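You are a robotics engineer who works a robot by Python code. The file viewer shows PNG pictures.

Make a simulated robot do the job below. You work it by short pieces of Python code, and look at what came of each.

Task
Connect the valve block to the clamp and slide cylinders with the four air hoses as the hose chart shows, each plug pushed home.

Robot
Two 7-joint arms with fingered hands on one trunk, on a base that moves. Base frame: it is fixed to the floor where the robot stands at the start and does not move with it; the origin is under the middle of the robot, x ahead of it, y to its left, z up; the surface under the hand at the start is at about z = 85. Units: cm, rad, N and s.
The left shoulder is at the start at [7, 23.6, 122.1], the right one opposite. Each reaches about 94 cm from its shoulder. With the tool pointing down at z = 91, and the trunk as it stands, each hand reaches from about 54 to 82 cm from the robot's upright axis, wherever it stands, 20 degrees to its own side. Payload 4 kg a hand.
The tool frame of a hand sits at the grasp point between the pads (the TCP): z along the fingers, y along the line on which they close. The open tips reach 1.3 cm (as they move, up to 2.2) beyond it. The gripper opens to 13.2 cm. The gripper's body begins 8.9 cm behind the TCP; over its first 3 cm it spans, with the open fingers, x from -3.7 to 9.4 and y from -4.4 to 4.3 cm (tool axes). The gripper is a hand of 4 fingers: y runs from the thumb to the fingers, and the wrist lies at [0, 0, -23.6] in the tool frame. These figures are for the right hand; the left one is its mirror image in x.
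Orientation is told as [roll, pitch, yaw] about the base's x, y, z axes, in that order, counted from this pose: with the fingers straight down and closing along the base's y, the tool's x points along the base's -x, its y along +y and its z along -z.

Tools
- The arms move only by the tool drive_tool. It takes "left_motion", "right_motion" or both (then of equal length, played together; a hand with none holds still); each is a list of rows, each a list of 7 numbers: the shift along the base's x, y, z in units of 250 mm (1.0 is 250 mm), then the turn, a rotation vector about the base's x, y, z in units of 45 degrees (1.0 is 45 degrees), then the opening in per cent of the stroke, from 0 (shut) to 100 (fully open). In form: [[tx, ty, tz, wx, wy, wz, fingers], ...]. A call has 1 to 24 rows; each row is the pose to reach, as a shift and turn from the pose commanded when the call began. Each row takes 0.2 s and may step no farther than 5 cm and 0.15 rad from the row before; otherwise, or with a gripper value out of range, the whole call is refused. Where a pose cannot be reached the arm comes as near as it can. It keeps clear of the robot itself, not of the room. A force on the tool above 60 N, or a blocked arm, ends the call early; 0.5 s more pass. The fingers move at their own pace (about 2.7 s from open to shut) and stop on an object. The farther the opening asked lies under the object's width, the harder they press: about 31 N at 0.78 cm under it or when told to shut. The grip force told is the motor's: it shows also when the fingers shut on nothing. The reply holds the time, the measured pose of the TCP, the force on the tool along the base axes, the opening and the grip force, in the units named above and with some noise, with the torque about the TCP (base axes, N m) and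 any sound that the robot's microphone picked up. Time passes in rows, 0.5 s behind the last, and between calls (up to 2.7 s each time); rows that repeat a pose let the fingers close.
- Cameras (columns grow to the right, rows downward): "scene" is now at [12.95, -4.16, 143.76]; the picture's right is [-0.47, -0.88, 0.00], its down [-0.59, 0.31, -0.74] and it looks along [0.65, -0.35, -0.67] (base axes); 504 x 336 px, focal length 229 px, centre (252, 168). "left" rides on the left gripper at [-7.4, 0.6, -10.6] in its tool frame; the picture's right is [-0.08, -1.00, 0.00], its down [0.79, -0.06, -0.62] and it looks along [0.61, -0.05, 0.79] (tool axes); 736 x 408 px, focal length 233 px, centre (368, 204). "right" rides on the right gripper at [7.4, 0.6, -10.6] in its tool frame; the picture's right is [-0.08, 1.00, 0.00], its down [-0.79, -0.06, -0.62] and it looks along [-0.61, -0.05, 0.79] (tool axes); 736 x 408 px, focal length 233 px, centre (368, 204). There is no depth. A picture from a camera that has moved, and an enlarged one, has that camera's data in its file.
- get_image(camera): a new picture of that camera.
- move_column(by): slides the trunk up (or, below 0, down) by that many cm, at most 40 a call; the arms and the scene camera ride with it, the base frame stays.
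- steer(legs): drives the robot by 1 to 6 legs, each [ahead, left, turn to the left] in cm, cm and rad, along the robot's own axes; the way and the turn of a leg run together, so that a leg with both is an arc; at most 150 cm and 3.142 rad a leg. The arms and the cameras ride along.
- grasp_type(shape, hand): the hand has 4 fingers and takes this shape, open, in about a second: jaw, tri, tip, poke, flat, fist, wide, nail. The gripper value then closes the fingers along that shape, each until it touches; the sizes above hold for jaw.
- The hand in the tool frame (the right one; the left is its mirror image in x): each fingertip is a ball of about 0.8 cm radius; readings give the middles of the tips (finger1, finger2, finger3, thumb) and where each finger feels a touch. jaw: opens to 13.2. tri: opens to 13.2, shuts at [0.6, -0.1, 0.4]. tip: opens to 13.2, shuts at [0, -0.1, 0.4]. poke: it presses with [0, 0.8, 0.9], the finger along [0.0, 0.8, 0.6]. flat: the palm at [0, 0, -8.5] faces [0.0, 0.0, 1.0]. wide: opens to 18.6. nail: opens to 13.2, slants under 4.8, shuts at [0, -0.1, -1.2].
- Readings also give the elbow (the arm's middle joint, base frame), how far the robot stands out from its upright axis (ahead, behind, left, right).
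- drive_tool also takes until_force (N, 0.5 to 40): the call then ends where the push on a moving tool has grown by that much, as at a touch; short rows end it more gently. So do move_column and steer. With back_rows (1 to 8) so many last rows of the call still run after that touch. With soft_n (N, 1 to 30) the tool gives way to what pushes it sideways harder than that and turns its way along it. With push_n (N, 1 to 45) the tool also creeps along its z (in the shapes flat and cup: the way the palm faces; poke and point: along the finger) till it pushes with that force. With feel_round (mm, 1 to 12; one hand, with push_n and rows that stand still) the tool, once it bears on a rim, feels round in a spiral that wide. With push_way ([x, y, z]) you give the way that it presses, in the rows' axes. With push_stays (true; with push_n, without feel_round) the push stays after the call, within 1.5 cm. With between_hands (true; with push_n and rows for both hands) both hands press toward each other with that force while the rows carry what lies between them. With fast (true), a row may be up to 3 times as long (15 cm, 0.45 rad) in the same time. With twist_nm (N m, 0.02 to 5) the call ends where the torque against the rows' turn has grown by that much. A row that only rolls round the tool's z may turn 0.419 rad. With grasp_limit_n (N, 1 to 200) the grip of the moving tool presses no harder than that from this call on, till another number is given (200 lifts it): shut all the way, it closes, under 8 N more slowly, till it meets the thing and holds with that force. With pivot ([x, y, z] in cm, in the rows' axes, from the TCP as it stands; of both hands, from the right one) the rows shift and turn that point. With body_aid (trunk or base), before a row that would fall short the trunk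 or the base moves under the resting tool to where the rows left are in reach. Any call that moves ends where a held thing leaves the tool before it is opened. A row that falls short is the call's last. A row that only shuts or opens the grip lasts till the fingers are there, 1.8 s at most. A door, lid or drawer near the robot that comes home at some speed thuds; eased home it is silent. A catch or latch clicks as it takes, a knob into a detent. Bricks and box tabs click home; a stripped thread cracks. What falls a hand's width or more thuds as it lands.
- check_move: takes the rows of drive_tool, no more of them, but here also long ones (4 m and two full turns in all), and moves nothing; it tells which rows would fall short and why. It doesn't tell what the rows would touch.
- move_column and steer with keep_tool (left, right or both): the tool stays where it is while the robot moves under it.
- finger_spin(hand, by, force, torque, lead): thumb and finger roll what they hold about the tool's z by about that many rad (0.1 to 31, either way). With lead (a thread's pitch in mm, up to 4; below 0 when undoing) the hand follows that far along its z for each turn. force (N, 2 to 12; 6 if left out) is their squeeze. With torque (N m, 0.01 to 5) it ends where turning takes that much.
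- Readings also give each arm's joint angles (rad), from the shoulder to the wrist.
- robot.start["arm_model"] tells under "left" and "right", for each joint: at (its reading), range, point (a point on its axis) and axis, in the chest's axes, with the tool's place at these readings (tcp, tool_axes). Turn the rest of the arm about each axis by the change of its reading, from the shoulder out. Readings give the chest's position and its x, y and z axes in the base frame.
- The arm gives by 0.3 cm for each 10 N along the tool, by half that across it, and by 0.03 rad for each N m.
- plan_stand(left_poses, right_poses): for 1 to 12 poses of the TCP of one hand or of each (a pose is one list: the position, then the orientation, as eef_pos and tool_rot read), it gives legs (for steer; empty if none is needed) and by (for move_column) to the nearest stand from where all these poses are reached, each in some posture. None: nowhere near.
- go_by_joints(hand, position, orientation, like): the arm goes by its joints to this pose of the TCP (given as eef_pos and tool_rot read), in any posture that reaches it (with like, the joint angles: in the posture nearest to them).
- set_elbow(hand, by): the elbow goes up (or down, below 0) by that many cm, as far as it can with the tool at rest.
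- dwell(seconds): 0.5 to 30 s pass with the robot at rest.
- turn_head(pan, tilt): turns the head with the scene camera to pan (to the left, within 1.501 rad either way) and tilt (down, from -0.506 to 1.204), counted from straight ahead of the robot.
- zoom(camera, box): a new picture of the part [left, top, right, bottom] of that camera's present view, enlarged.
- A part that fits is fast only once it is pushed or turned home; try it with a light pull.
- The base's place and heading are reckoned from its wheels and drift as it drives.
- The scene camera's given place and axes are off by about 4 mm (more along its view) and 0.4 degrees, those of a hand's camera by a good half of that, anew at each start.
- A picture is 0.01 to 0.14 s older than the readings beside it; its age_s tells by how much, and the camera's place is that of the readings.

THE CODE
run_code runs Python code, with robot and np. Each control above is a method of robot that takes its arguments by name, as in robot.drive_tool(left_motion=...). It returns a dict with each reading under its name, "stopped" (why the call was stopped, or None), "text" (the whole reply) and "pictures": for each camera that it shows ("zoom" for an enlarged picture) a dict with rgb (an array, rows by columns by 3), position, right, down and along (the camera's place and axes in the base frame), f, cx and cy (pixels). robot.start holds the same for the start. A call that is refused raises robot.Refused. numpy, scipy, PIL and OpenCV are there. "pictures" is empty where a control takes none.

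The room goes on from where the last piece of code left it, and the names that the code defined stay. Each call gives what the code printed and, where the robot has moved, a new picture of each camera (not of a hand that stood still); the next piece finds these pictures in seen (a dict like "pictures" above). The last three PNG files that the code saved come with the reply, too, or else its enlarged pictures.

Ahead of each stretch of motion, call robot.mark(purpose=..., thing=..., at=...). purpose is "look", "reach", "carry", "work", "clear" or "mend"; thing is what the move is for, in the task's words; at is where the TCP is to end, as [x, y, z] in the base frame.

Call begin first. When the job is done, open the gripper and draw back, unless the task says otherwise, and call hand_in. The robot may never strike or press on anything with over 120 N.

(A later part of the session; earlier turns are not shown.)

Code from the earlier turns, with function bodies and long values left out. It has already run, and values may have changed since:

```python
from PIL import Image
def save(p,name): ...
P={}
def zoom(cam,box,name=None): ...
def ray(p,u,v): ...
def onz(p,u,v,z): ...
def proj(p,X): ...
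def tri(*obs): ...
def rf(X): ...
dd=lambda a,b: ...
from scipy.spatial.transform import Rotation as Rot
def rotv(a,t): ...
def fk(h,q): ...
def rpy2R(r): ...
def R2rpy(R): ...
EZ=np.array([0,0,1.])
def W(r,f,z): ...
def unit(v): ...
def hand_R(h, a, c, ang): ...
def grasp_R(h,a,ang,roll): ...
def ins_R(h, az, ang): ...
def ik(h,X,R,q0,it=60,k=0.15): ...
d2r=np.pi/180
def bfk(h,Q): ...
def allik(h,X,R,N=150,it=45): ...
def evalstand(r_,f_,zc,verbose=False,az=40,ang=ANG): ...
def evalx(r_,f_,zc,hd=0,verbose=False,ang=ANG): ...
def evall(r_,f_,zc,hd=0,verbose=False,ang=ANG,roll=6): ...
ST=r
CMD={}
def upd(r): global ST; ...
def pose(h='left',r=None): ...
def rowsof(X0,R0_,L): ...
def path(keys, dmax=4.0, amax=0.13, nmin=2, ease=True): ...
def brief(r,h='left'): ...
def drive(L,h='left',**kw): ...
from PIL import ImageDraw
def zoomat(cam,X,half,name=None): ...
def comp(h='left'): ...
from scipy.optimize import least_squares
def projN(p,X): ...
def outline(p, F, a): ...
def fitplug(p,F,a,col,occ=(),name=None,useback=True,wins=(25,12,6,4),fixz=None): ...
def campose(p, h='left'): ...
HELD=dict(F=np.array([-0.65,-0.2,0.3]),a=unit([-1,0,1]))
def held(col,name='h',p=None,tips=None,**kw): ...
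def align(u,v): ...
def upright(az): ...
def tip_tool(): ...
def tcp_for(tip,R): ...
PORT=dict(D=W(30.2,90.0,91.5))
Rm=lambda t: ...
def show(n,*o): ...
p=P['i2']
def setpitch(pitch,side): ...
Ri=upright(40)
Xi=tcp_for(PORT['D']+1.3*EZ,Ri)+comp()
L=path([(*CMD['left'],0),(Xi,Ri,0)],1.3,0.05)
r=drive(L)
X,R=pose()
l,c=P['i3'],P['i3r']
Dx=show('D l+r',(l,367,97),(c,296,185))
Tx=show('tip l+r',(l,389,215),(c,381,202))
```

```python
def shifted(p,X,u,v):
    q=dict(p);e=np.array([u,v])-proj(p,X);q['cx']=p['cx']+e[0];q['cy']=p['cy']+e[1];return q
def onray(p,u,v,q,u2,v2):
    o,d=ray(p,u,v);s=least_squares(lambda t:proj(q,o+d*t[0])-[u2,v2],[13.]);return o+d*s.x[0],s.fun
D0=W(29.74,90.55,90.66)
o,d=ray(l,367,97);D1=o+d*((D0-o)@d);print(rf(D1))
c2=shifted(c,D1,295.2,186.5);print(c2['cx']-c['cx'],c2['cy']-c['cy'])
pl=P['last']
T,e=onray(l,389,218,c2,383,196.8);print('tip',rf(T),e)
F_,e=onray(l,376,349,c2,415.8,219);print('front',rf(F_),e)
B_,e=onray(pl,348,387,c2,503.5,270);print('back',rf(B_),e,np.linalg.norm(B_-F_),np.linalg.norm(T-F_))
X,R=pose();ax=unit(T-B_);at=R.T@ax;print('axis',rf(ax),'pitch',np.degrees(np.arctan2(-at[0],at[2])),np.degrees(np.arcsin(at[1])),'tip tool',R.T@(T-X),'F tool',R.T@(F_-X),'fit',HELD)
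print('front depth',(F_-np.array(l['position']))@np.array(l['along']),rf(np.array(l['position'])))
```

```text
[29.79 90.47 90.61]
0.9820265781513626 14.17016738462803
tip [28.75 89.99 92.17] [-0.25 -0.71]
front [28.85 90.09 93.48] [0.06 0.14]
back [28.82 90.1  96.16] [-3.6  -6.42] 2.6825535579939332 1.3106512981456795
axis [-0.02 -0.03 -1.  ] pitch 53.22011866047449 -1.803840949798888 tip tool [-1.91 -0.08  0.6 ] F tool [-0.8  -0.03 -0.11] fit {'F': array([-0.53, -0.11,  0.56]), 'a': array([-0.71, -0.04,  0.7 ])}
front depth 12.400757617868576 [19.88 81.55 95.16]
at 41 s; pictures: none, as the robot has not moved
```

```python
def width(p,a_,b_,X):
    o,d1=ray(p,*a_);o,d2=ray(p,*b_);return np.linalg.norm(d1-d2)*np.linalg.norm(X-o)
cv=lambda u,v:(240+u/4,130+v/4)
print(width(c,cv(622,420),cv(785,292),F_),width(c,cv(960,622),cv(1148,497),B_),np.linalg.norm(onz(c2,*cv(220,226),90.61)-onz(c2,*cv(702,217),90.61)))
dv=D1-T+0.4*EZ
X,R=CMD['left']
r=drive([(X+dv*np.array([.6,.6,.35]),R,0),(X+dv*np.array([1,1,.8]),R,0),(X+dv,R,0)])
l=zoomat('left',D1+0.5*EZ,62,'i4')
c=zoomat('right',D1+1.5*EZ,30,'i4r')
```

```text
1.1992830480621675 1.2141457616534086 3.8141562800194415
t 41.8 stop None |rf [30.39 90.78 92.95] F [-0.7, 0.0, -0.6] T [0.01, 0.02, -0.01] gap 0.57 grip 4.5
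   q [1.122, 0.614, -1.634, 1.004, -0.337, 0.358, -0.456] elbow [  8.02  49.83 126.5 ] chest [-0.07, -54.68, 139.93]
   > left_touch: [-, [0.1, 0.39, -0.6], -, [0.08, -0.72, -0.6]]
   > left joints allow a turn about the tool's z of: [3.142, -5.76]
at 42 s; pictures: scene, left, i4.png, i4r.png
```

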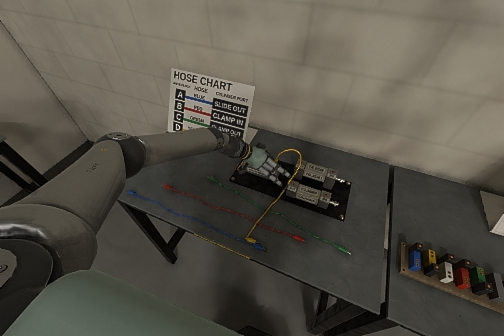

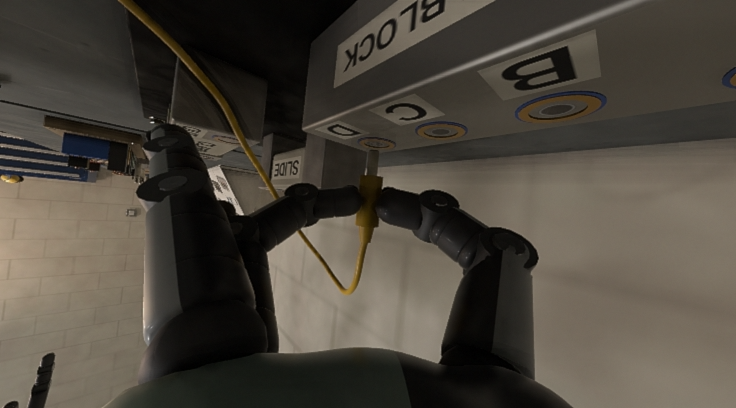

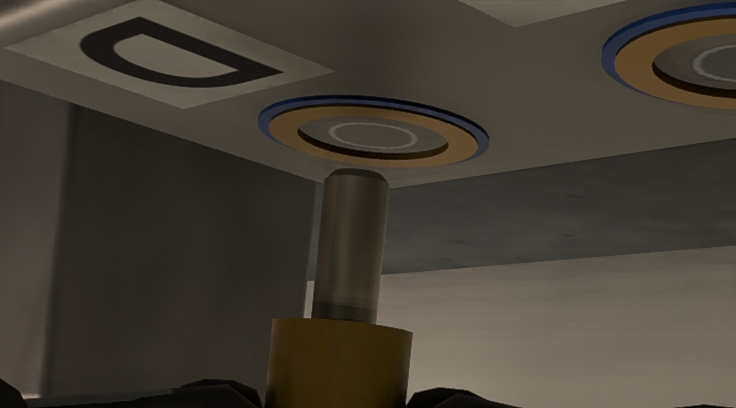

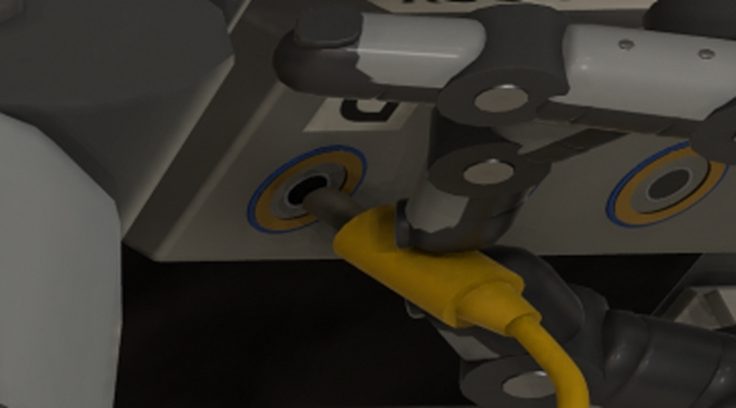

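```python
def rel(l,hl,tl,c,hr,tr,Dguess):
    o,d=ray(l,*hl);Dp=o+d*((Dguess-o)@d)
    c2=shifted(c,Dp,*hr);T,e=onray(l,*tl,c2,*tr)
    print('hole',rf(Dp),'tip-hole',rf(T-Dp),'res',e,'tip depth',(T-np.array(l['position']))@np.array(l['along']));return Dp,T
Dp,T=rel(l,(373,135),(357.3,176),c,(307.5,190),(319,199),D1)
Image.fromarray(c['rgb']).crop((240,130,440,280)).resize((1000,750),Image.BICUBIC).point(lambda v:min(255,v*2)).save('b.png')
print(proj(l,Dp+EZ*.4),proj(shifted(c,Dp,307.5,190),Dp+EZ*.4))
```

```text
hole [29.78 90.44 90.5 ] tip-hole [ 0.11 -0.03  0.36] res [-0.86 -2.38] tip depth 12.289898024783728
[368.37 179.78] [323.92 198.86]
at 42 s; pictures: b.png
```

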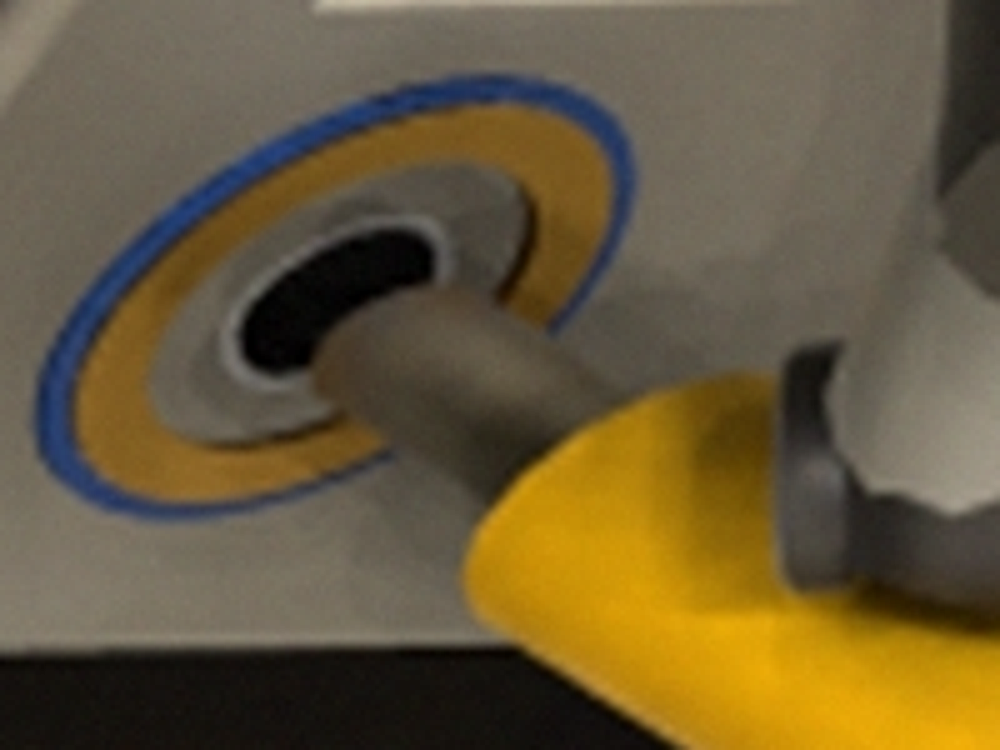

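```python
X,R=CMD['left'];X=X+W(-0.09,0.05,0)
robot.mark(purpose='work',thing='yellow hose plug into valve port D',at=(X-1.75*EZ).tolist())
Xs=pose()[0].copy()
r=drive([(X-dz*EZ,R,0) for dz in np.arange(0.15,1.85,0.15)],until_force=4)
print(rf(pose()[0]-Xs),r['left_fingertips'])
l=zoomat('left',Dp+1.5*EZ,80,'i5')
c=zoomat('right',Dp+1.5*EZ,30,'i5r')
```

```text
t 44.5 stop stopped in row 11 (left hand): the force on the tool changed by as much as was asked; the commanded pose now lies on the row's line, as far along as the tool got |rf [30.34 90.89 91.69] F [-1.0, -0.9, -2.1] T [-0.03, 0.02, 0.05] gap 0.61 grip 9.1
   q [1.103, 0.588, -1.635, 0.951, -0.325, 0.379, -0.469] elbow [  8.8   49.37 125.89] chest [-0.08, -54.65, 139.92]
   > left_touch: [-, [0.1, 0.44, -0.45], -, [0.23, -0.92, -0.46]]
   > left joints allow a turn about the tool's z of: [3.142, -5.934]
   > stopped in row 11 (left hand): the force on the tool changed by as much as was asked; the commanded pose now lies on the row's line, as far along as the tool got
[-0.05  0.11 -1.26] [[-2.29, 8.48, 0.1], [0.01, 1.02, -1.06], [2.27, 7.77, 0.5], [0.08, -1.36, -1.33]]
at 45 s; pictures: scene, left, i5.png, i5r.png
```

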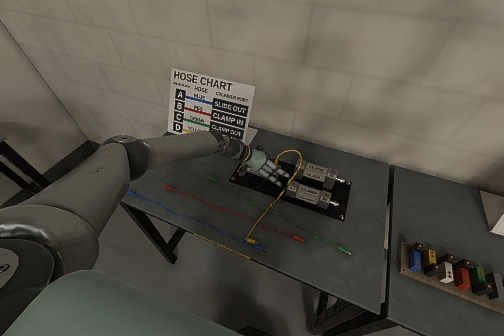

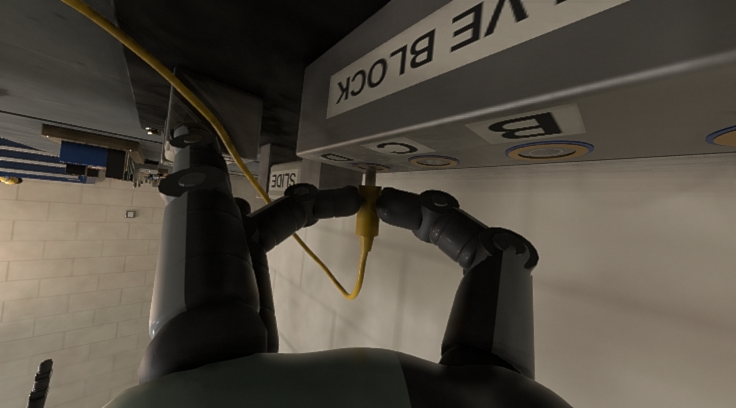

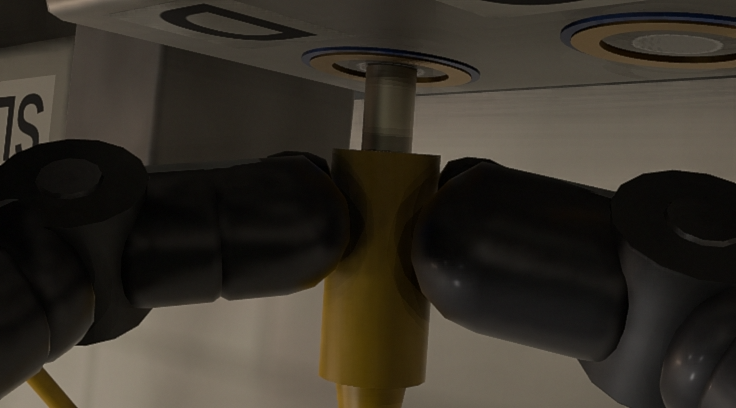

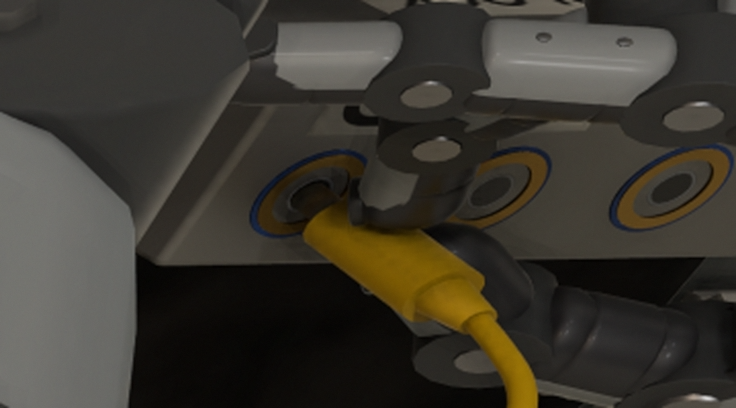

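```python
def tipsrf():
    X,R=pose();return [rf(X+R@np.array(t)) for t in ST['left_fingertips']]
print(tipsrf())
X,R=CMD['left']
r=drive([(X-0.05*EZ,R,0)]*4,grasp_limit_n=20)
print(r['left_fingertips'],tipsrf())
l=zoomat('left',Dp+1.9*EZ,85,'i6')
c=zoomat('right',Dp+1.5*EZ,30,'i6r')
```

```text
[array([34.89, 83.53, 90.18]), array([30.37, 89.6 , 92.4 ]), array([36.74, 86.23, 93.45]), array([28.68, 91.3 , 92.53])]
t 45.4 stop None |rf [30.35 90.89 91.71] F [-0.8, 0.6, -1.3] T [-0.03, 0.03, 0.0] gap 0.53 grip 8.7
   q [1.103, 0.588, -1.635, 0.951, -0.325, 0.379, -0.469] elbow [  8.79  49.91 125.89] chest [-0.09, -54.65, 139.93]
   > left_touch: [-, [0.05, 0.38, -0.36], -, [0.18, -0.8, -0.44]]
   > left joints allow a turn about the tool's z of: [3.142, -5.934]
[[-2.33, 8.42, 0.2], [-0.02, 1.02, -1.04], [2.27, 7.77, 0.5], [0.02, -1.56, -1.33]] [array([34.91, 83.6 , 90.1 ]), array([30.38, 89.6 , 92.39]), array([36.76, 86.23, 93.47]), array([28.54, 91.42, 92.5 ])]
at 45 s; pictures: scene, i6.png, i6r.png
```

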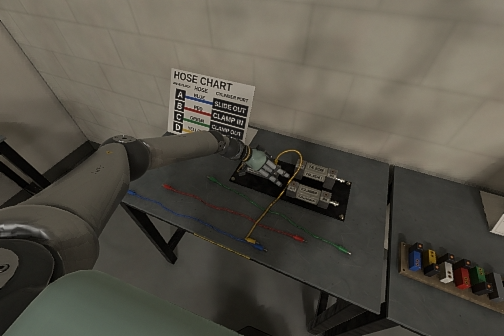

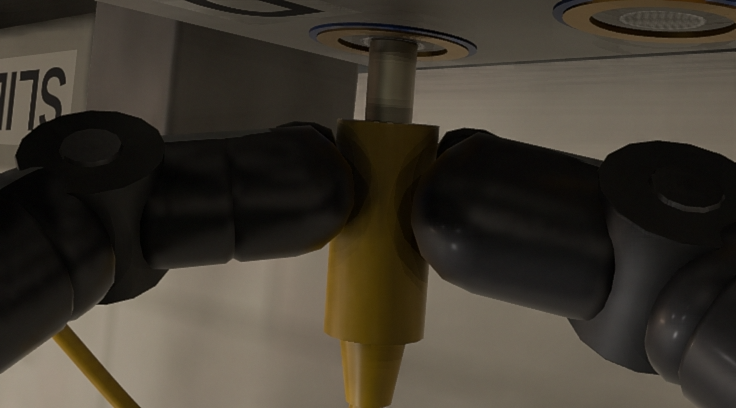

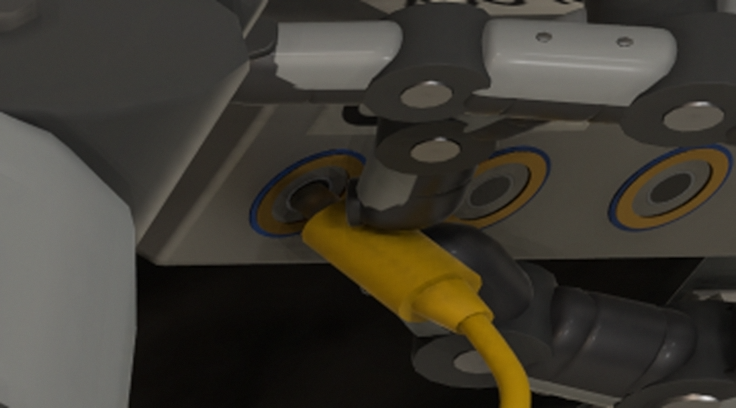

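```python
X,R=CMD['left'];away=W(np.cos(40*d2r),np.sin(40*d2r),0)
robot.mark(purpose='work',thing='yellow hose plug into valve port D',at=(X+0.72*away).tolist())
Xn=X+0.72*away+1.0*EZ
r=drive([(X,R,15),(X+.3*(Xn-X),R,15),(X+.75*(Xn-X),R,15),(Xn,R,15)])
print(r['left_fingertips'],tipsrf())
l=zoomat('left',Dp+2.2*EZ,85,'i7')
c=zoomat('right',Dp+1.5*EZ,30,'i7r')
```

```text
t 47.6 stop None |rf [30.8  91.31 92.82] F [-0.5, -0.5, 0.3] T [-0.02, 0.0, -0.02] gap 1.93 grip 0.0
   q [1.121, 0.588, -1.632, 0.967, -0.34, 0.367, -0.461] elbow [  8.56  50.29 126.27] chest [-0.09, -54.68, 139.93]
   > left joints allow a turn about the tool's z of: [3.142, -5.934]
[[-2.21, 9.95, -0.95], [-0.01, 1.8, -1.01], [2.26, 9.93, -1.03], [0.05, -1.91, -1.29]] [array([35.72, 82.36, 92.09]), array([31.36, 89.45, 93.52]), array([37.68, 84.27, 95.62]), array([28.8 , 92.14, 93.59])]
at 48 s; pictures: scene, left, i7.png, i7r.png
```

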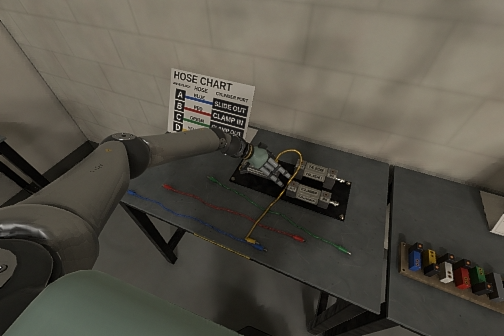

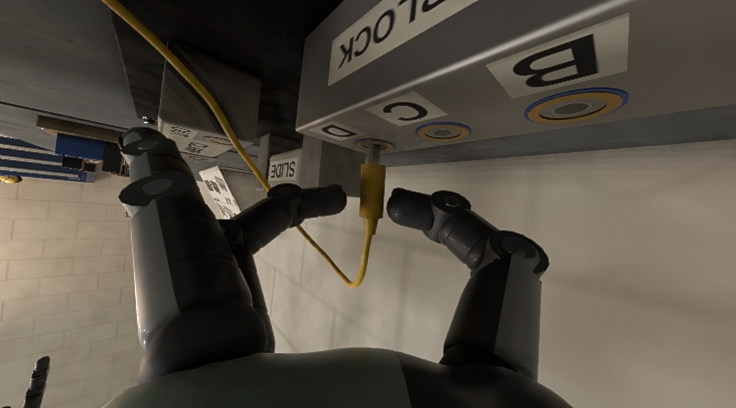

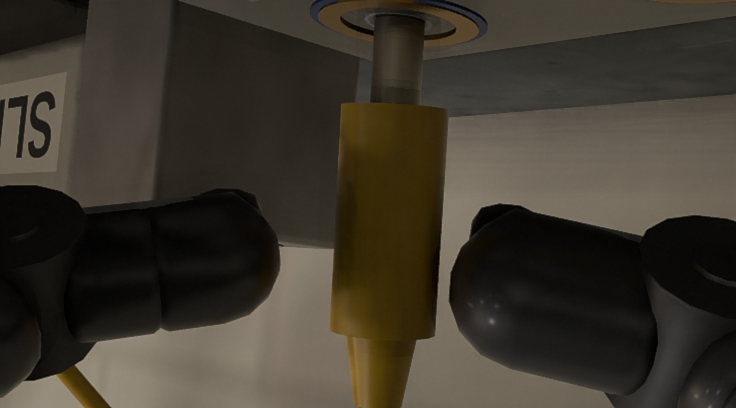

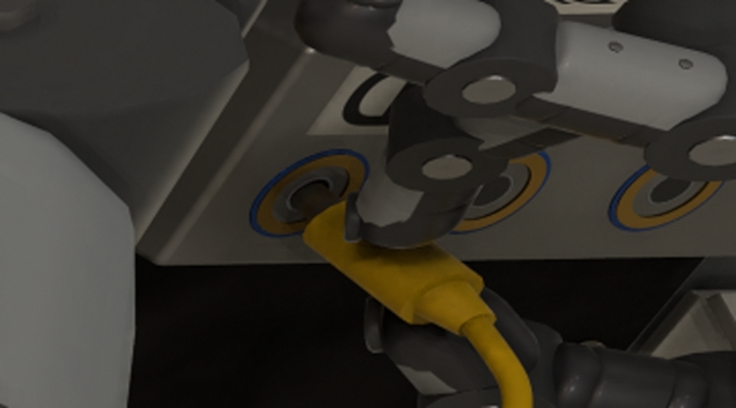

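```python
X,R=CMD['left'];X=X-0.08*R[:,1]
r=drive([(X,R,0)]*3,grasp_limit_n=28)
print(r['left_fingertips'],tipsrf())
l=zoomat('left',Dp+2.2*EZ,85,'i8')
if r['left_gripper_force']>15:
    Xs=pose()[0].copy()
    r=drive([(X-dz*EZ,R,0) for dz in np.arange(0.15,1.7,0.15)],until_force=18)
    print(rf(pose()[0]-Xs),r['left_fingertips'],tipsrf())
    l=zoomat('left',Dp+1.5*EZ,85,'i9')
    c=zoomat('right',Dp+1.5*EZ,30,'i9r')
```

```text
t 49.7 stop None |rf [30.8  91.41 92.69] F [0.2, -1.5, -0.2] T [-0.07, 0.03, -0.01] gap 0.67 grip 28.1
   q [1.121, 0.586, -1.632, 0.962, -0.34, 0.372, -0.461] elbow [  8.39  50.04 126.32] chest [-0.09, -54.69, 139.93]
   > left_touch: [-, [-0.14, 0.52, -0.92], -, [-0.09, -0.69, -0.95]]
   > left joints allow a turn about the tool's z of: [3.142, -5.934]
[[-2.29, 8.26, 0.26], [0.03, 1.12, -1.1], [2.24, 8.09, 0.26], [0.02, -1.42, -1.43]] [array([35.31, 84.29, 91.07]), array([30.88, 90.03, 93.45]), array([37.25, 86.38, 94.59]), array([29.02, 91.79, 93.54])]
t 52.2 stop None |rf [30.79 91.5  92.05] F [-3.1, 0.1, 17.1] T [0.09, 0.08, 0.03] gap 0.78 grip 28.0
   q [1.107, 0.559, -1.632, 0.908, -0.323, 0.396, -0.473] elbow [  9.49  50.35 125.82] chest [-0.42, -54.68, 139.92]
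   > left_touch: [-, [-0.27, 0.66, -0.86], -, [-0.17, -0.72, -1.14]]
   > left joints allow a turn about the tool's z of: [3.316, -6.283]
[-0.01  0.09 -0.64] [[-2.25, 7.79, 0.32], [-0.03, 1.08, -1.19], [2.28, 7.88, 0.47], [-0.05, -1.34, -1.43]] [array([35.04, 84.8 , 90.34]), array([30.76, 90.08, 92.8 ]), array([37.25, 86.73, 93.81]), array([29.02, 91.78, 92.85])]
at 52 s; pictures: scene, left, i8.png, i9.png, i9r.png
```

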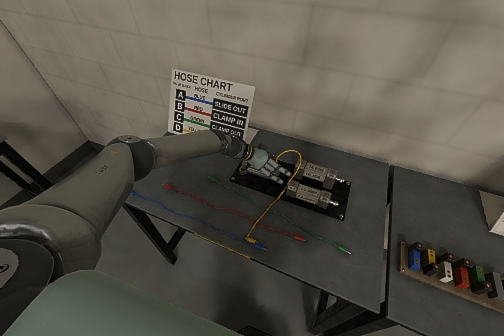

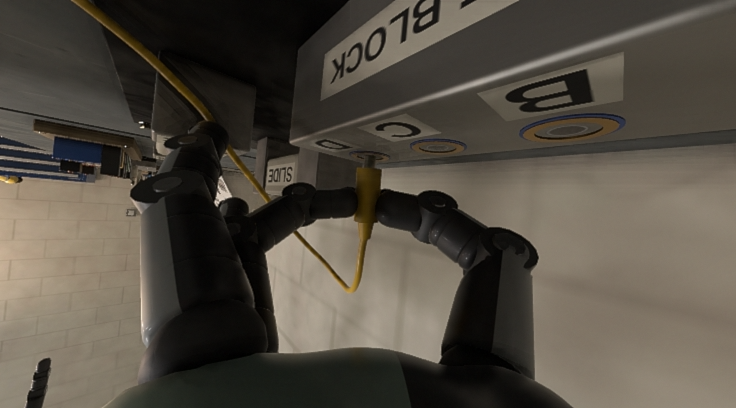

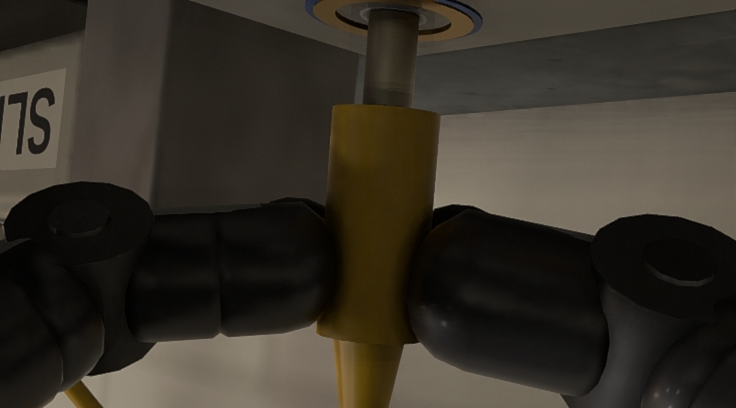

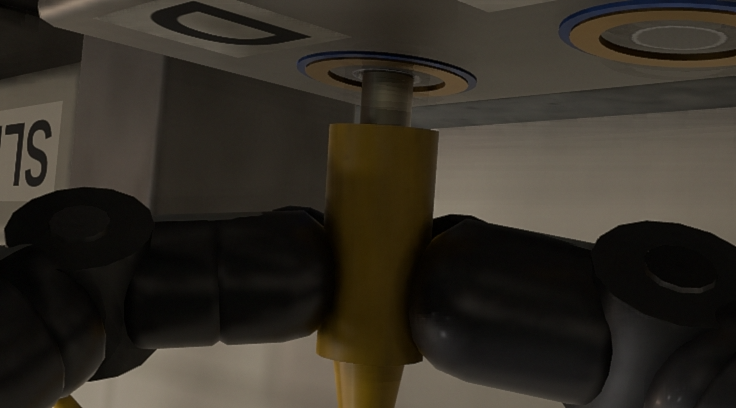

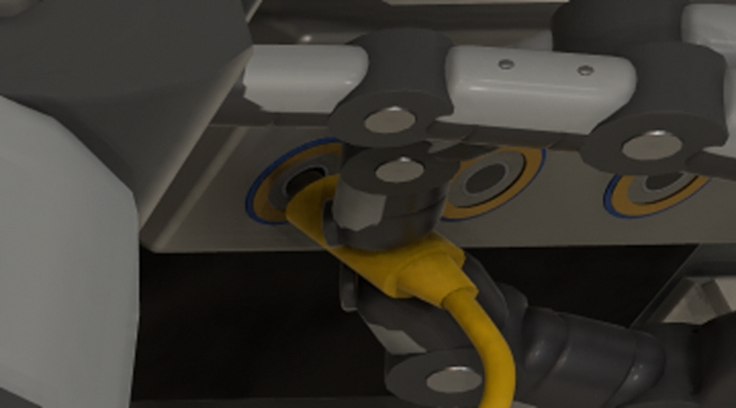

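```python
X,R=CMD['left'];Xs=pose()[0].copy()
r=drive([(X-dz*EZ+0.05*dz*away,R,0) for dz in np.arange(0.1,0.75,0.1)],until_force=12)
print(rf(pose()[0]-Xs),r['left_fingertips'],tipsrf())
l=zoomat('left',Dp+1.5*EZ,85,'i10')
c=zoomat('right',Dp+1.5*EZ,30,'i10r')
```

```text
t 53.9 stop None |rf [30.82 91.57 91.87] F [-4.2, -0.4, 24.4] T [0.13, 0.06, 0.04] gap 1.01 grip 28.2
   q [1.103, 0.546, -1.634, 0.883, -0.318, 0.408, -0.478] elbow [  9.85  50.28 125.4 ] chest [-0.61, -54.63, 139.9]
   > left_touch: [-, [-0.16, 0.58, -1.01], -, [-0.17, -0.6, -1.21]]
   > left joints allow a turn about the tool's z of: [3.316, -6.283]
[ 0.04  0.08 -0.18] [[-2.25, 7.79, 0.32], [-0.03, 1.08, -1.19], [2.28, 7.88, 0.47], [0.0, -1.32, -1.58]] [array([35.07, 84.88, 90.15]), array([30.78, 90.15, 92.61]), array([37.26, 86.78, 93.62]), array([29.  , 91.79, 92.8 ])]
at 54 s; pictures: scene, i10.png, i10r.png
```

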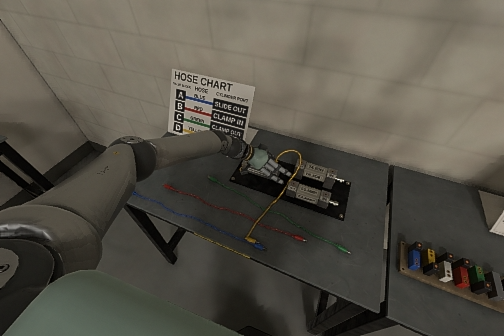

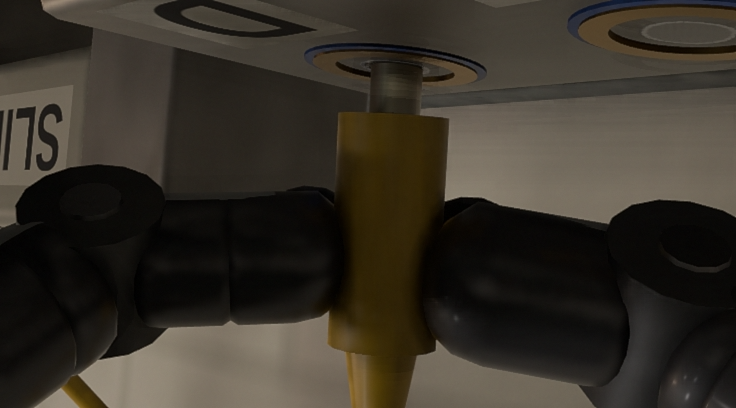

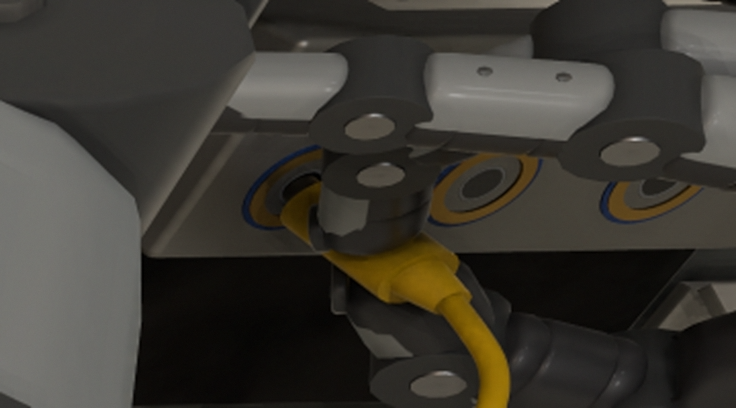

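```python
def wrench(r=None):
    r=r or ST
    F=np.array(r.get('left_mean force',r['left_ft_force']));T=np.array(r['left_wrist_torque']);X,R=pose('left',r)
    t=np.array(r['left_fingertips']);m=X+R@((t[1]+t[3])/2)
    print('   F rfz',rf(F),'T at pinch',rf(T+np.cross((X-m)/100,F)),'pinch',rf(m))
wrench()
X,R=CMD['left'];Xs=pose()[0].copy();dv=W(0.08,-0.2,0)
r=drive([(X+dv*.5,R,0),(X+dv,R,0),(X+dv,R,0),(X+dv,R,0)]);wrench()
print(rf(pose()[0]-Xs))
l=zoomat('left',Dp+1.5*EZ,85,'i11')
```

```text
F rfz [ 1.85 -3.79 24.4 ] T at pinch [ 0.01 -0.14 -0.01] pinch [29.89 90.97 92.71]
t 54.7 stop None |rf [30.84 91.54 91.86] F [-0.3, 0.3, 24.9] T [0.15, 0.09, 0.01] gap 0.97 grip 28.0
   q [1.101, 0.55, -1.632, 0.892, -0.316, 0.401, -0.478] elbow [  9.85  50.63 125.34] chest [-0.61, -54.74, 139.94]
   > left_touch: [-, [-0.23, 0.57, -1.05], -, [-0.29, -0.56, -1.14]]
   > left joints allow a turn about the tool's z of: [3.316, -6.283]
   F rfz [ 0.5  -0.8  25.31] T at pinch [ 0.01 -0.13 -0.  ] pinch [29.91 90.93 92.7 ]
[ 0.01 -0.04 -0.01]
at 55 s; pictures: scene, i11.png
```

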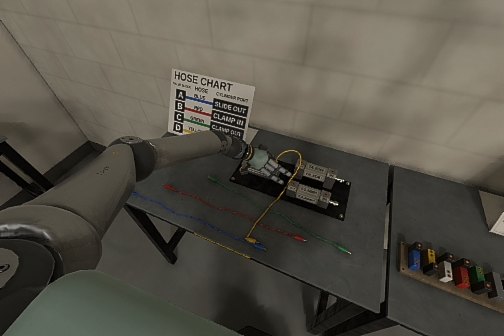

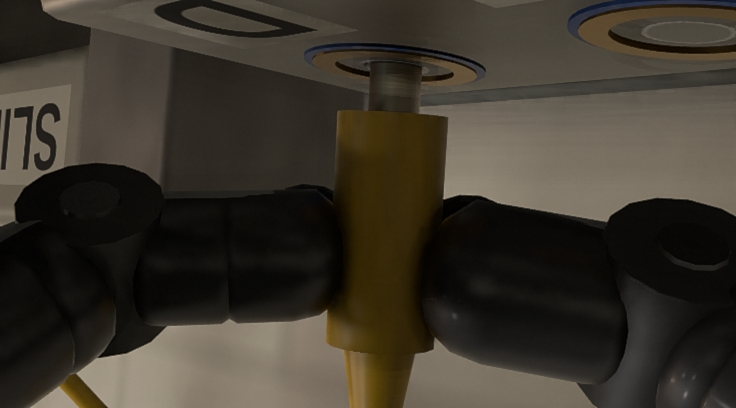

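```python
print(ST['text'])
l=P['i11']
for n,ed in dict(i7=((394.5,106),(383.5,335)),i9=((383.5,127),(370,361)),i11=((392.5,115),(380,347.5))).items():
    l=P[n];o,d1=ray(l,*ed[0]);o,d2=ray(l,*ed[1]);nn=unit(np.cross(d1,d2));print(n,'side tilt deg',np.degrees(np.arcsin(nn[2])),rf(nn))
c=zoomat('right',Dp+1.5*EZ,30,'i11r')
c2=shifted(c,Dp,*(303,186))
im=Image.fromarray(c['rgb']).point(lambda v:min(255,v*2));d=ImageDraw.Draw(im)
d.line([tuple(proj(c2,Dp)),tuple(proj(c2,Dp+5*EZ))],fill=(255,0,255))
im.crop((220,120,540,350)).resize((1280,920),Image.BICUBIC).save('b.png')
zoomat('scene',Dp+1.5*EZ,30,'c')
```

```text
time_s: 54.7
left_eef_pos: [74.9, -60.99, 91.86]
left_tool_rot: [0.048, 0.906, 1.962]
left_ft_force: [-0.3, 0.3, 24.9]
left_mean force: [-0.93, -0.19, 25.31]
left_wrist_torque: [0.15, 0.09, 0.01]
left_finger_gap: 0.97
left_gripper_force: 28.0
left_shape: nail
left_fingertips: [[-2.25, 7.79, 0.32], [-0.03, 1.08, -1.19], [2.28, 7.88, 0.47], [0.0, -1.32, -1.58]]
left_touch: [-, [-0.23, 0.57, -1.05], -, [-0.29, -0.56, -1.14]]
left_joint angles: [1.101, 0.55, -1.632, 0.892, -0.316, 0.401, -0.478]
left_elbow: [43.96, -26.99, 125.34]
right_eef_pos: [30.04, -115.24, 134.65]
right_tool_rot: [0.003, 0.0, -0.284]
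right_ft_force: [0.3, 0.6, -0.3]
right_mean force: [-0.26, 0.35, 0.38]
right_wrist_torque: [-0.03, 0.01, 0.01]
right_finger_gap: 13.18
right_gripper_force: 0.1
right_shape: tip
right_fingertips: [[2.34, 10.04, -1.04], [0.16, 7.42, 0.57], [-2.3, 10.04, -1.05], [0.02, -7.64, 0.38]]
right_joint angles: [2.52, -0.058, 2.014, 1.623, 1.145, 0.927, 1.592]
right_elbow: [19.69, -86.04, 167.32]
left joints allow a turn about the tool's z of: [3.316, -6.283]
trunk travel left (down, up): [-87.8, 6.2]
robot x, y, heading: [-0.51, -54.59, -0.283]
stands out: [78.7, 28.8, 45.6, 58.3]
chest position: [-0.61, -54.74, 139.94]
chest axes: [[0.9599, -0.2803, -0.0006], [0.2803, 0.9599, 0.0008], [0.0004, -0.001, 1.0]]
head pan, tilt: [0.351, 0.85]
i7 side tilt deg 2.9770443432850593 [ 0.7  -0.71  0.05]
i9 side tilt deg 2.129512578323464 [ 0.68 -0.73  0.04]
i11 side tilt deg 2.0377811211661285 [ 0.68 -0.73  0.04]
at 55 s; pictures: i11r.png, b.png, c.png
```

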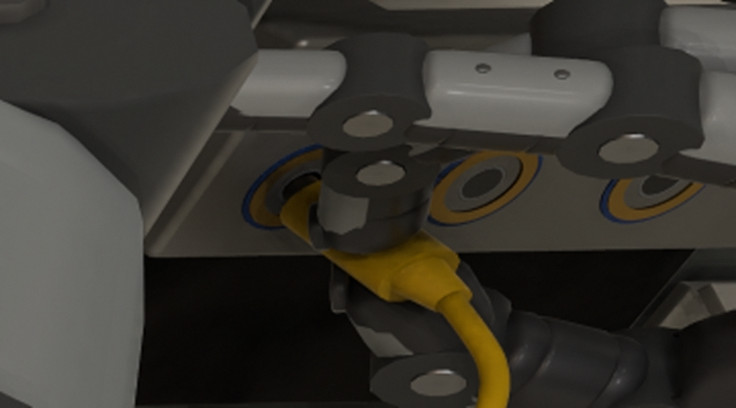

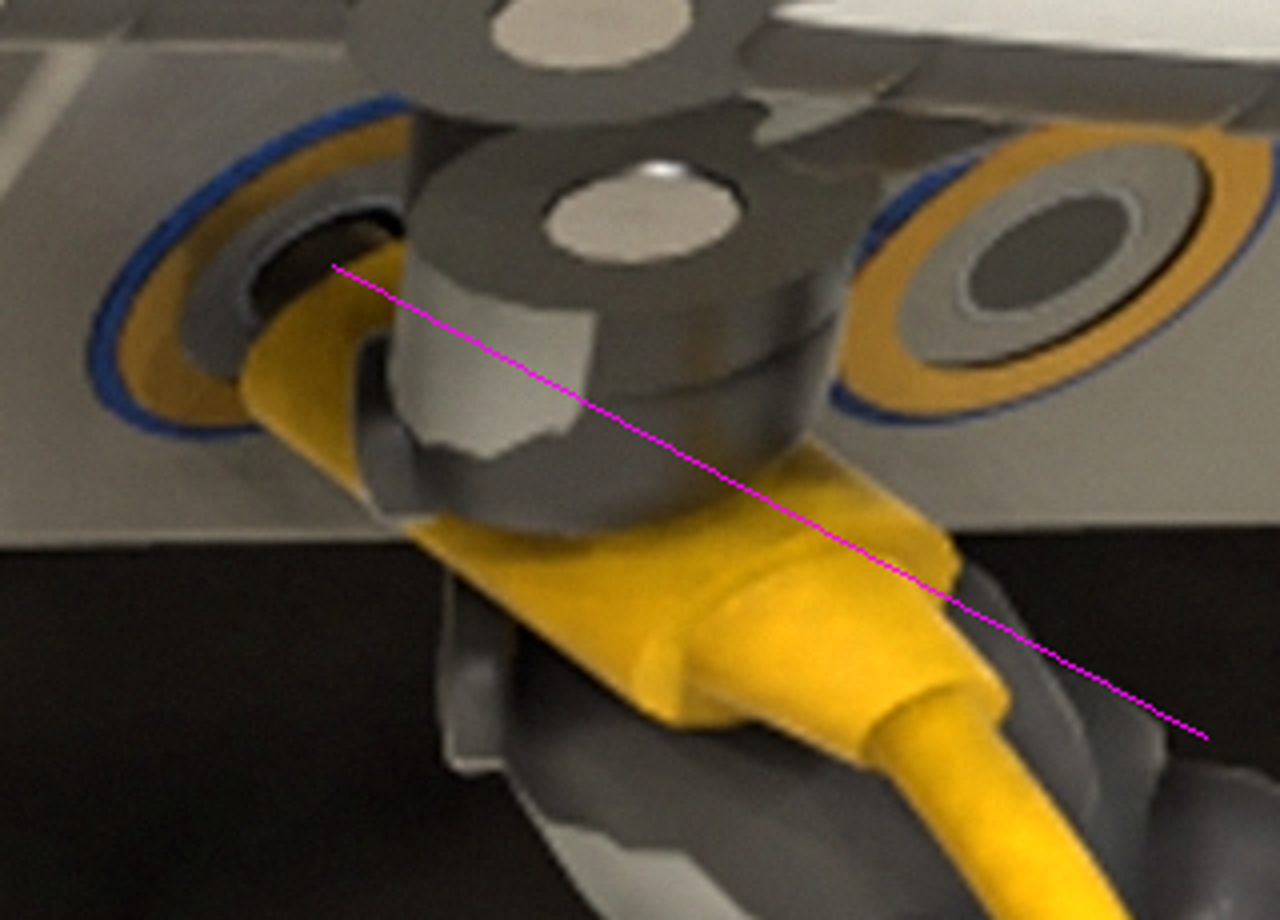

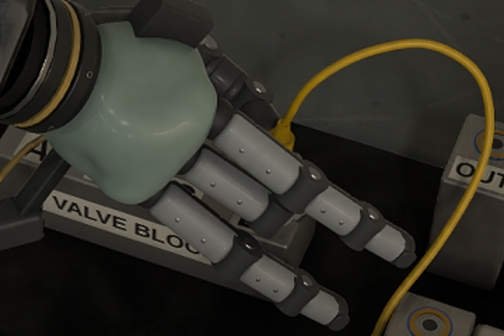

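```python
def axis2(l,e1,e2,c,f1,f2):
    n1=np.cross(ray(l,*e1)[1],ray(l,*e2)[1]);n2=np.cross(ray(c,*f1)[1],ray(c,*f2)[1]);ax=unit(np.cross(n1,n2));ax*=np.sign(ax[2])
    print('up axis rfz',np.round(rf(ax),3).tolist(),'tilt',np.degrees(np.arccos(ax[2])));return ax
cv=lambda u,v:(220+u/4,120+v/4)
ax=axis2(P['i11'],(392.5,115),(380,347.5),c,cv(330,270),cv(937,728))
axis2(P['i11'],(392.5,115),(380,347.5),c,cv(255,415),cv(655,712))
print('earlier, free standing');axis2(P['i7'],(394.5,106),(383.5,335),P['i7r'],(308,193),(477,324))
print('earlier, hovering');axis2(P['i4'],(357,176),(342,325),P['i4r'],(319.8,200.2),(523,325))
cv=lambda u,v:(240+u/4,130+v/4)
axis2(P['i3'],(389,218),(376,349),P['i3r'],cv(572,267),cv(1154,618))
```

```text
up axis rfz [0.053, 0.098, 0.994] tilt 6.372413963307146
up axis rfz [0.042, 0.088, 0.995] tilt 5.593139553755494
earlier, free standing
up axis rfz [0.044, 0.115, 0.992] tilt 7.0807454892215125
earlier, hovering
up axis rfz [0.031, 0.03, 0.999] tilt 2.4707394926547526
up axis rfz [0.035, 0.034, 0.999] tilt 2.7983602786906556
at 55 s; pictures: none, as the robot has not moved
```

```python
ax=unit(W(0.05,0.097,0.994));Q=align(ax,EZ);rv=Rot.from_matrix(Q).as_rotvec()
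Hp=W(29.85,90.65,90.1)
X,R=CMD['left'];Xm,Rm_=pose();off=X-Xm;print(rf(off))
L=[]
for s,up in ((.15,.35),(.4,.6),(.65,.7),(.85,.7),(1,.7),(1,.7),(1,.7)):
    Qs=Rot.from_rotvec(rv*s).as_matrix();L.append((Hp+Qs@(Xm-Hp)+off*(1-up/1.8),Qs@R,0))
r=drive(L);wrench();print(rf(pose()[0]-Xm))
l=zoomat('left',Dp+1.5*EZ,85,'i12');c=zoomat('right',Dp+1.5*EZ,30,'i12r')
```

```text
[ 0.11 -0.3  -1.57]
t 56.2 stop None |rf [30.96 91.36 91.79] F [1.8, -1.6, 11.2] T [0.07, -0.01, 0.0] gap 0.84 grip 27.6
   q [1.035, 0.59, -1.59, 0.935, -0.202, 0.41, -0.52] elbow [  9.01  48.64 123.9 ] chest [-0.33, -54.71, 139.88]
   > left_touch: [-, [-0.23, 0.59, -1.08], -, [-0.19, -0.53, -1.22]]
   > left joints allow a turn about the tool's z of: [3.142, -6.109]
   F rfz [ 1.5   1.47 11.41] T at pinch [ 0.07 -0.05  0.  ] pinch [30.03 90.69 92.51]
[ 0.12 -0.18 -0.07]
at 56 s; pictures: scene, left, i12.png, i12r.png
```

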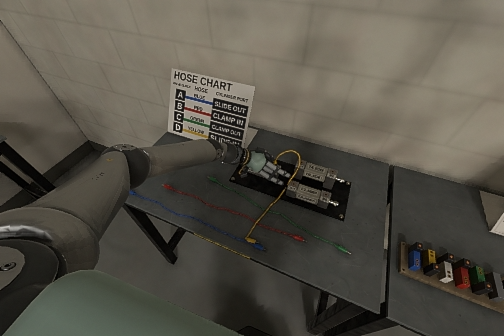

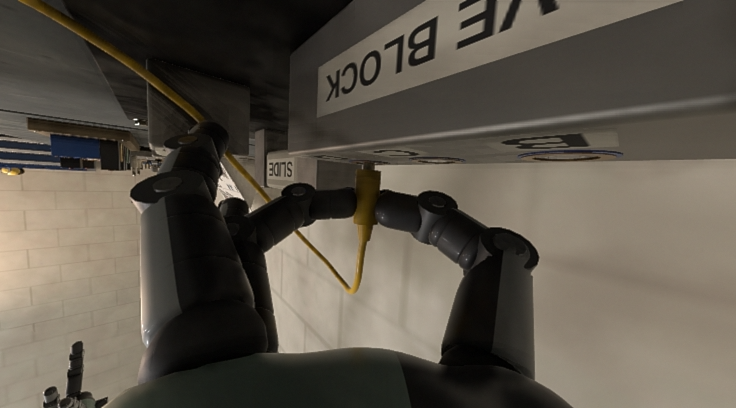

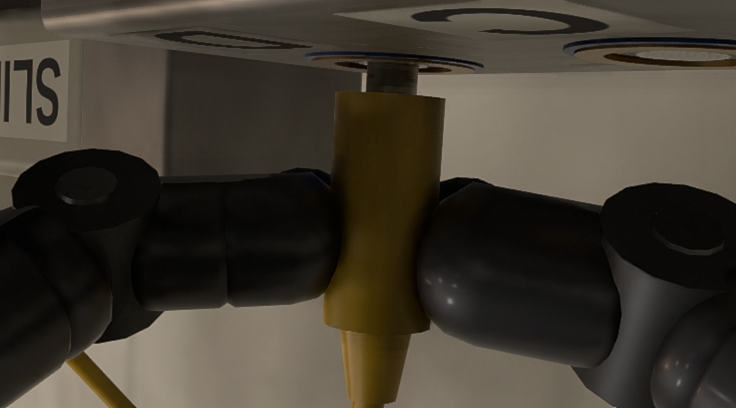

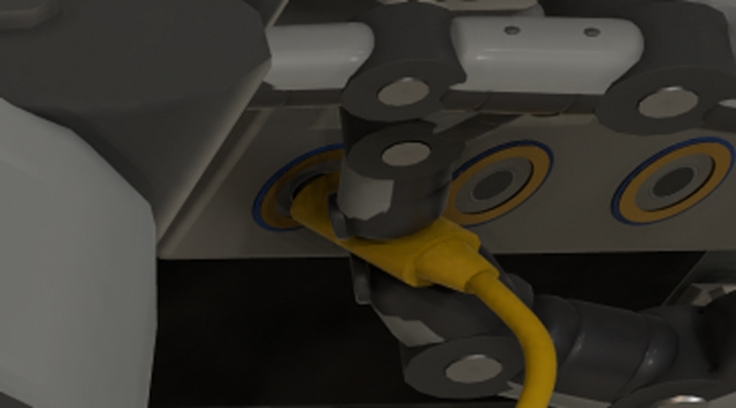

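```python
axis2(l,(390,95),(377,329),c,(312,189),(482,283))
X,R=CMD['left'];Xs=pose()[0].copy()
r=drive([(X-dz*EZ+W(0.06,-0.05,0)*dz,R,0) for dz in np.arange(0.15,1.1,0.15)],until_force=12);wrench()
print(rf(pose()[0]-Xs),tipsrf())
l=zoomat('left',Dp+1.5*EZ,85,'i13');c=zoomat('right',Dp+1.5*EZ,30,'i13r')
```

```text
up axis rfz [0.001, 0.001, 1.0] tilt 0.0991396482933824
t 58.5 stop stopped in row 7 (left hand): the force on the tool changed by as much as was asked; the commanded pose now lies on the row's line, as far along as the tool got |rf [30.77 91.43 91.6 ] F [-2.9, -0.7, 4.4] T [-0.01, 0.07, 0.04] gap 0.85 grip 28.0
   q [1.028, 0.581, -1.587, 0.918, -0.197, 0.421, -0.529] elbow [  8.96  49.02 124.2 ] chest [-0.31, -54.67, 139.85]
   > left_touch: [-, [-0.13, 0.59, -0.98], -, [-0.15, -0.61, -1.16]]
   > left joints allow a turn about the tool's z of: [3.316, -6.283]
   > heard: snap
   > stopped in row 7 (left hand): the force on the tool changed by as much as was asked; the commanded pose now lies on the row's line, as far along as the tool got
   F rfz [ 1.67 -2.47  4.4 ] T at pinch [-0.05 -0.09  0.01] pinch [29.84 90.76 92.32]
[-0.19  0.07 -0.19] [array([35.11, 84.91, 89.45]), array([30.7 , 89.94, 92.2 ]), array([37.13, 86.47, 93.2 ]), array([28.98, 91.58, 92.43])]
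at 58 s; pictures: scene, left, i13.png, i13r.png
```

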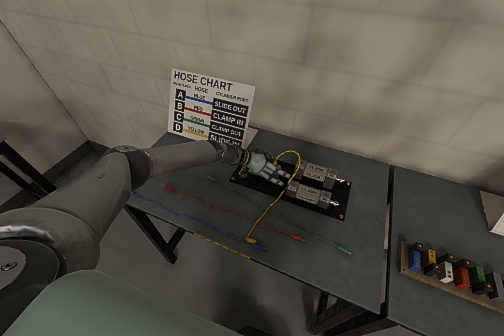

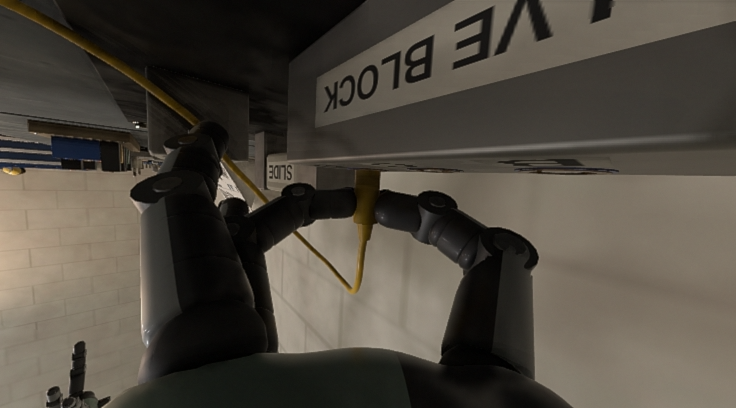

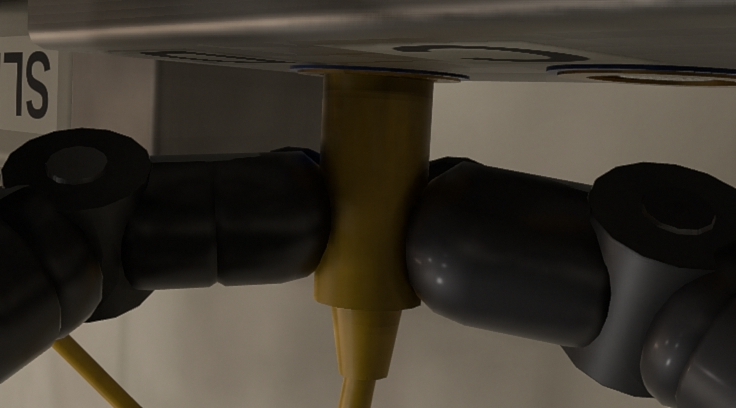

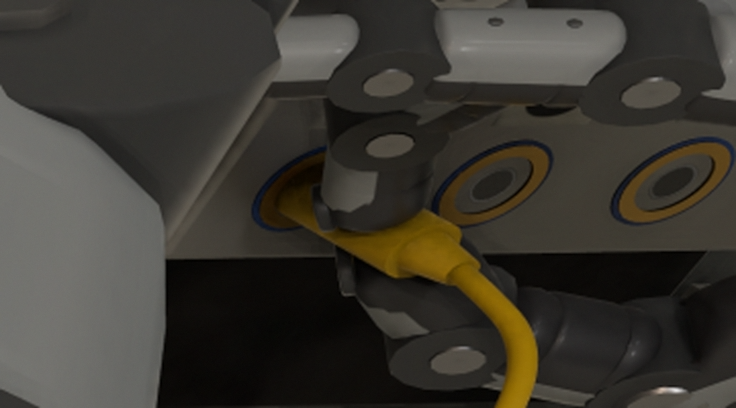

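```python
X,R=pose();HELD=dict(F=R.T@(W(29.9,90.75,90.5)-X),a=R.T@-EZ)
held('y','h',P['i13'],useback=True);print(rf(campose(P['i13'])[0]+R@HELD['F']))
zoom('scene',[225,205,325,272],'b')
zoom('right',[560,0,736,98],'c')
```

```text
F [-1.52  0.13 -0.27] pitch 61.1 side 0.4 rms 0.19 [ 1  6 17  2] pinch behind front 1.85 off axis 0.30
[30.01 90.73 90.48]
at 58 s; pictures: h.png, b.png, c.png
```

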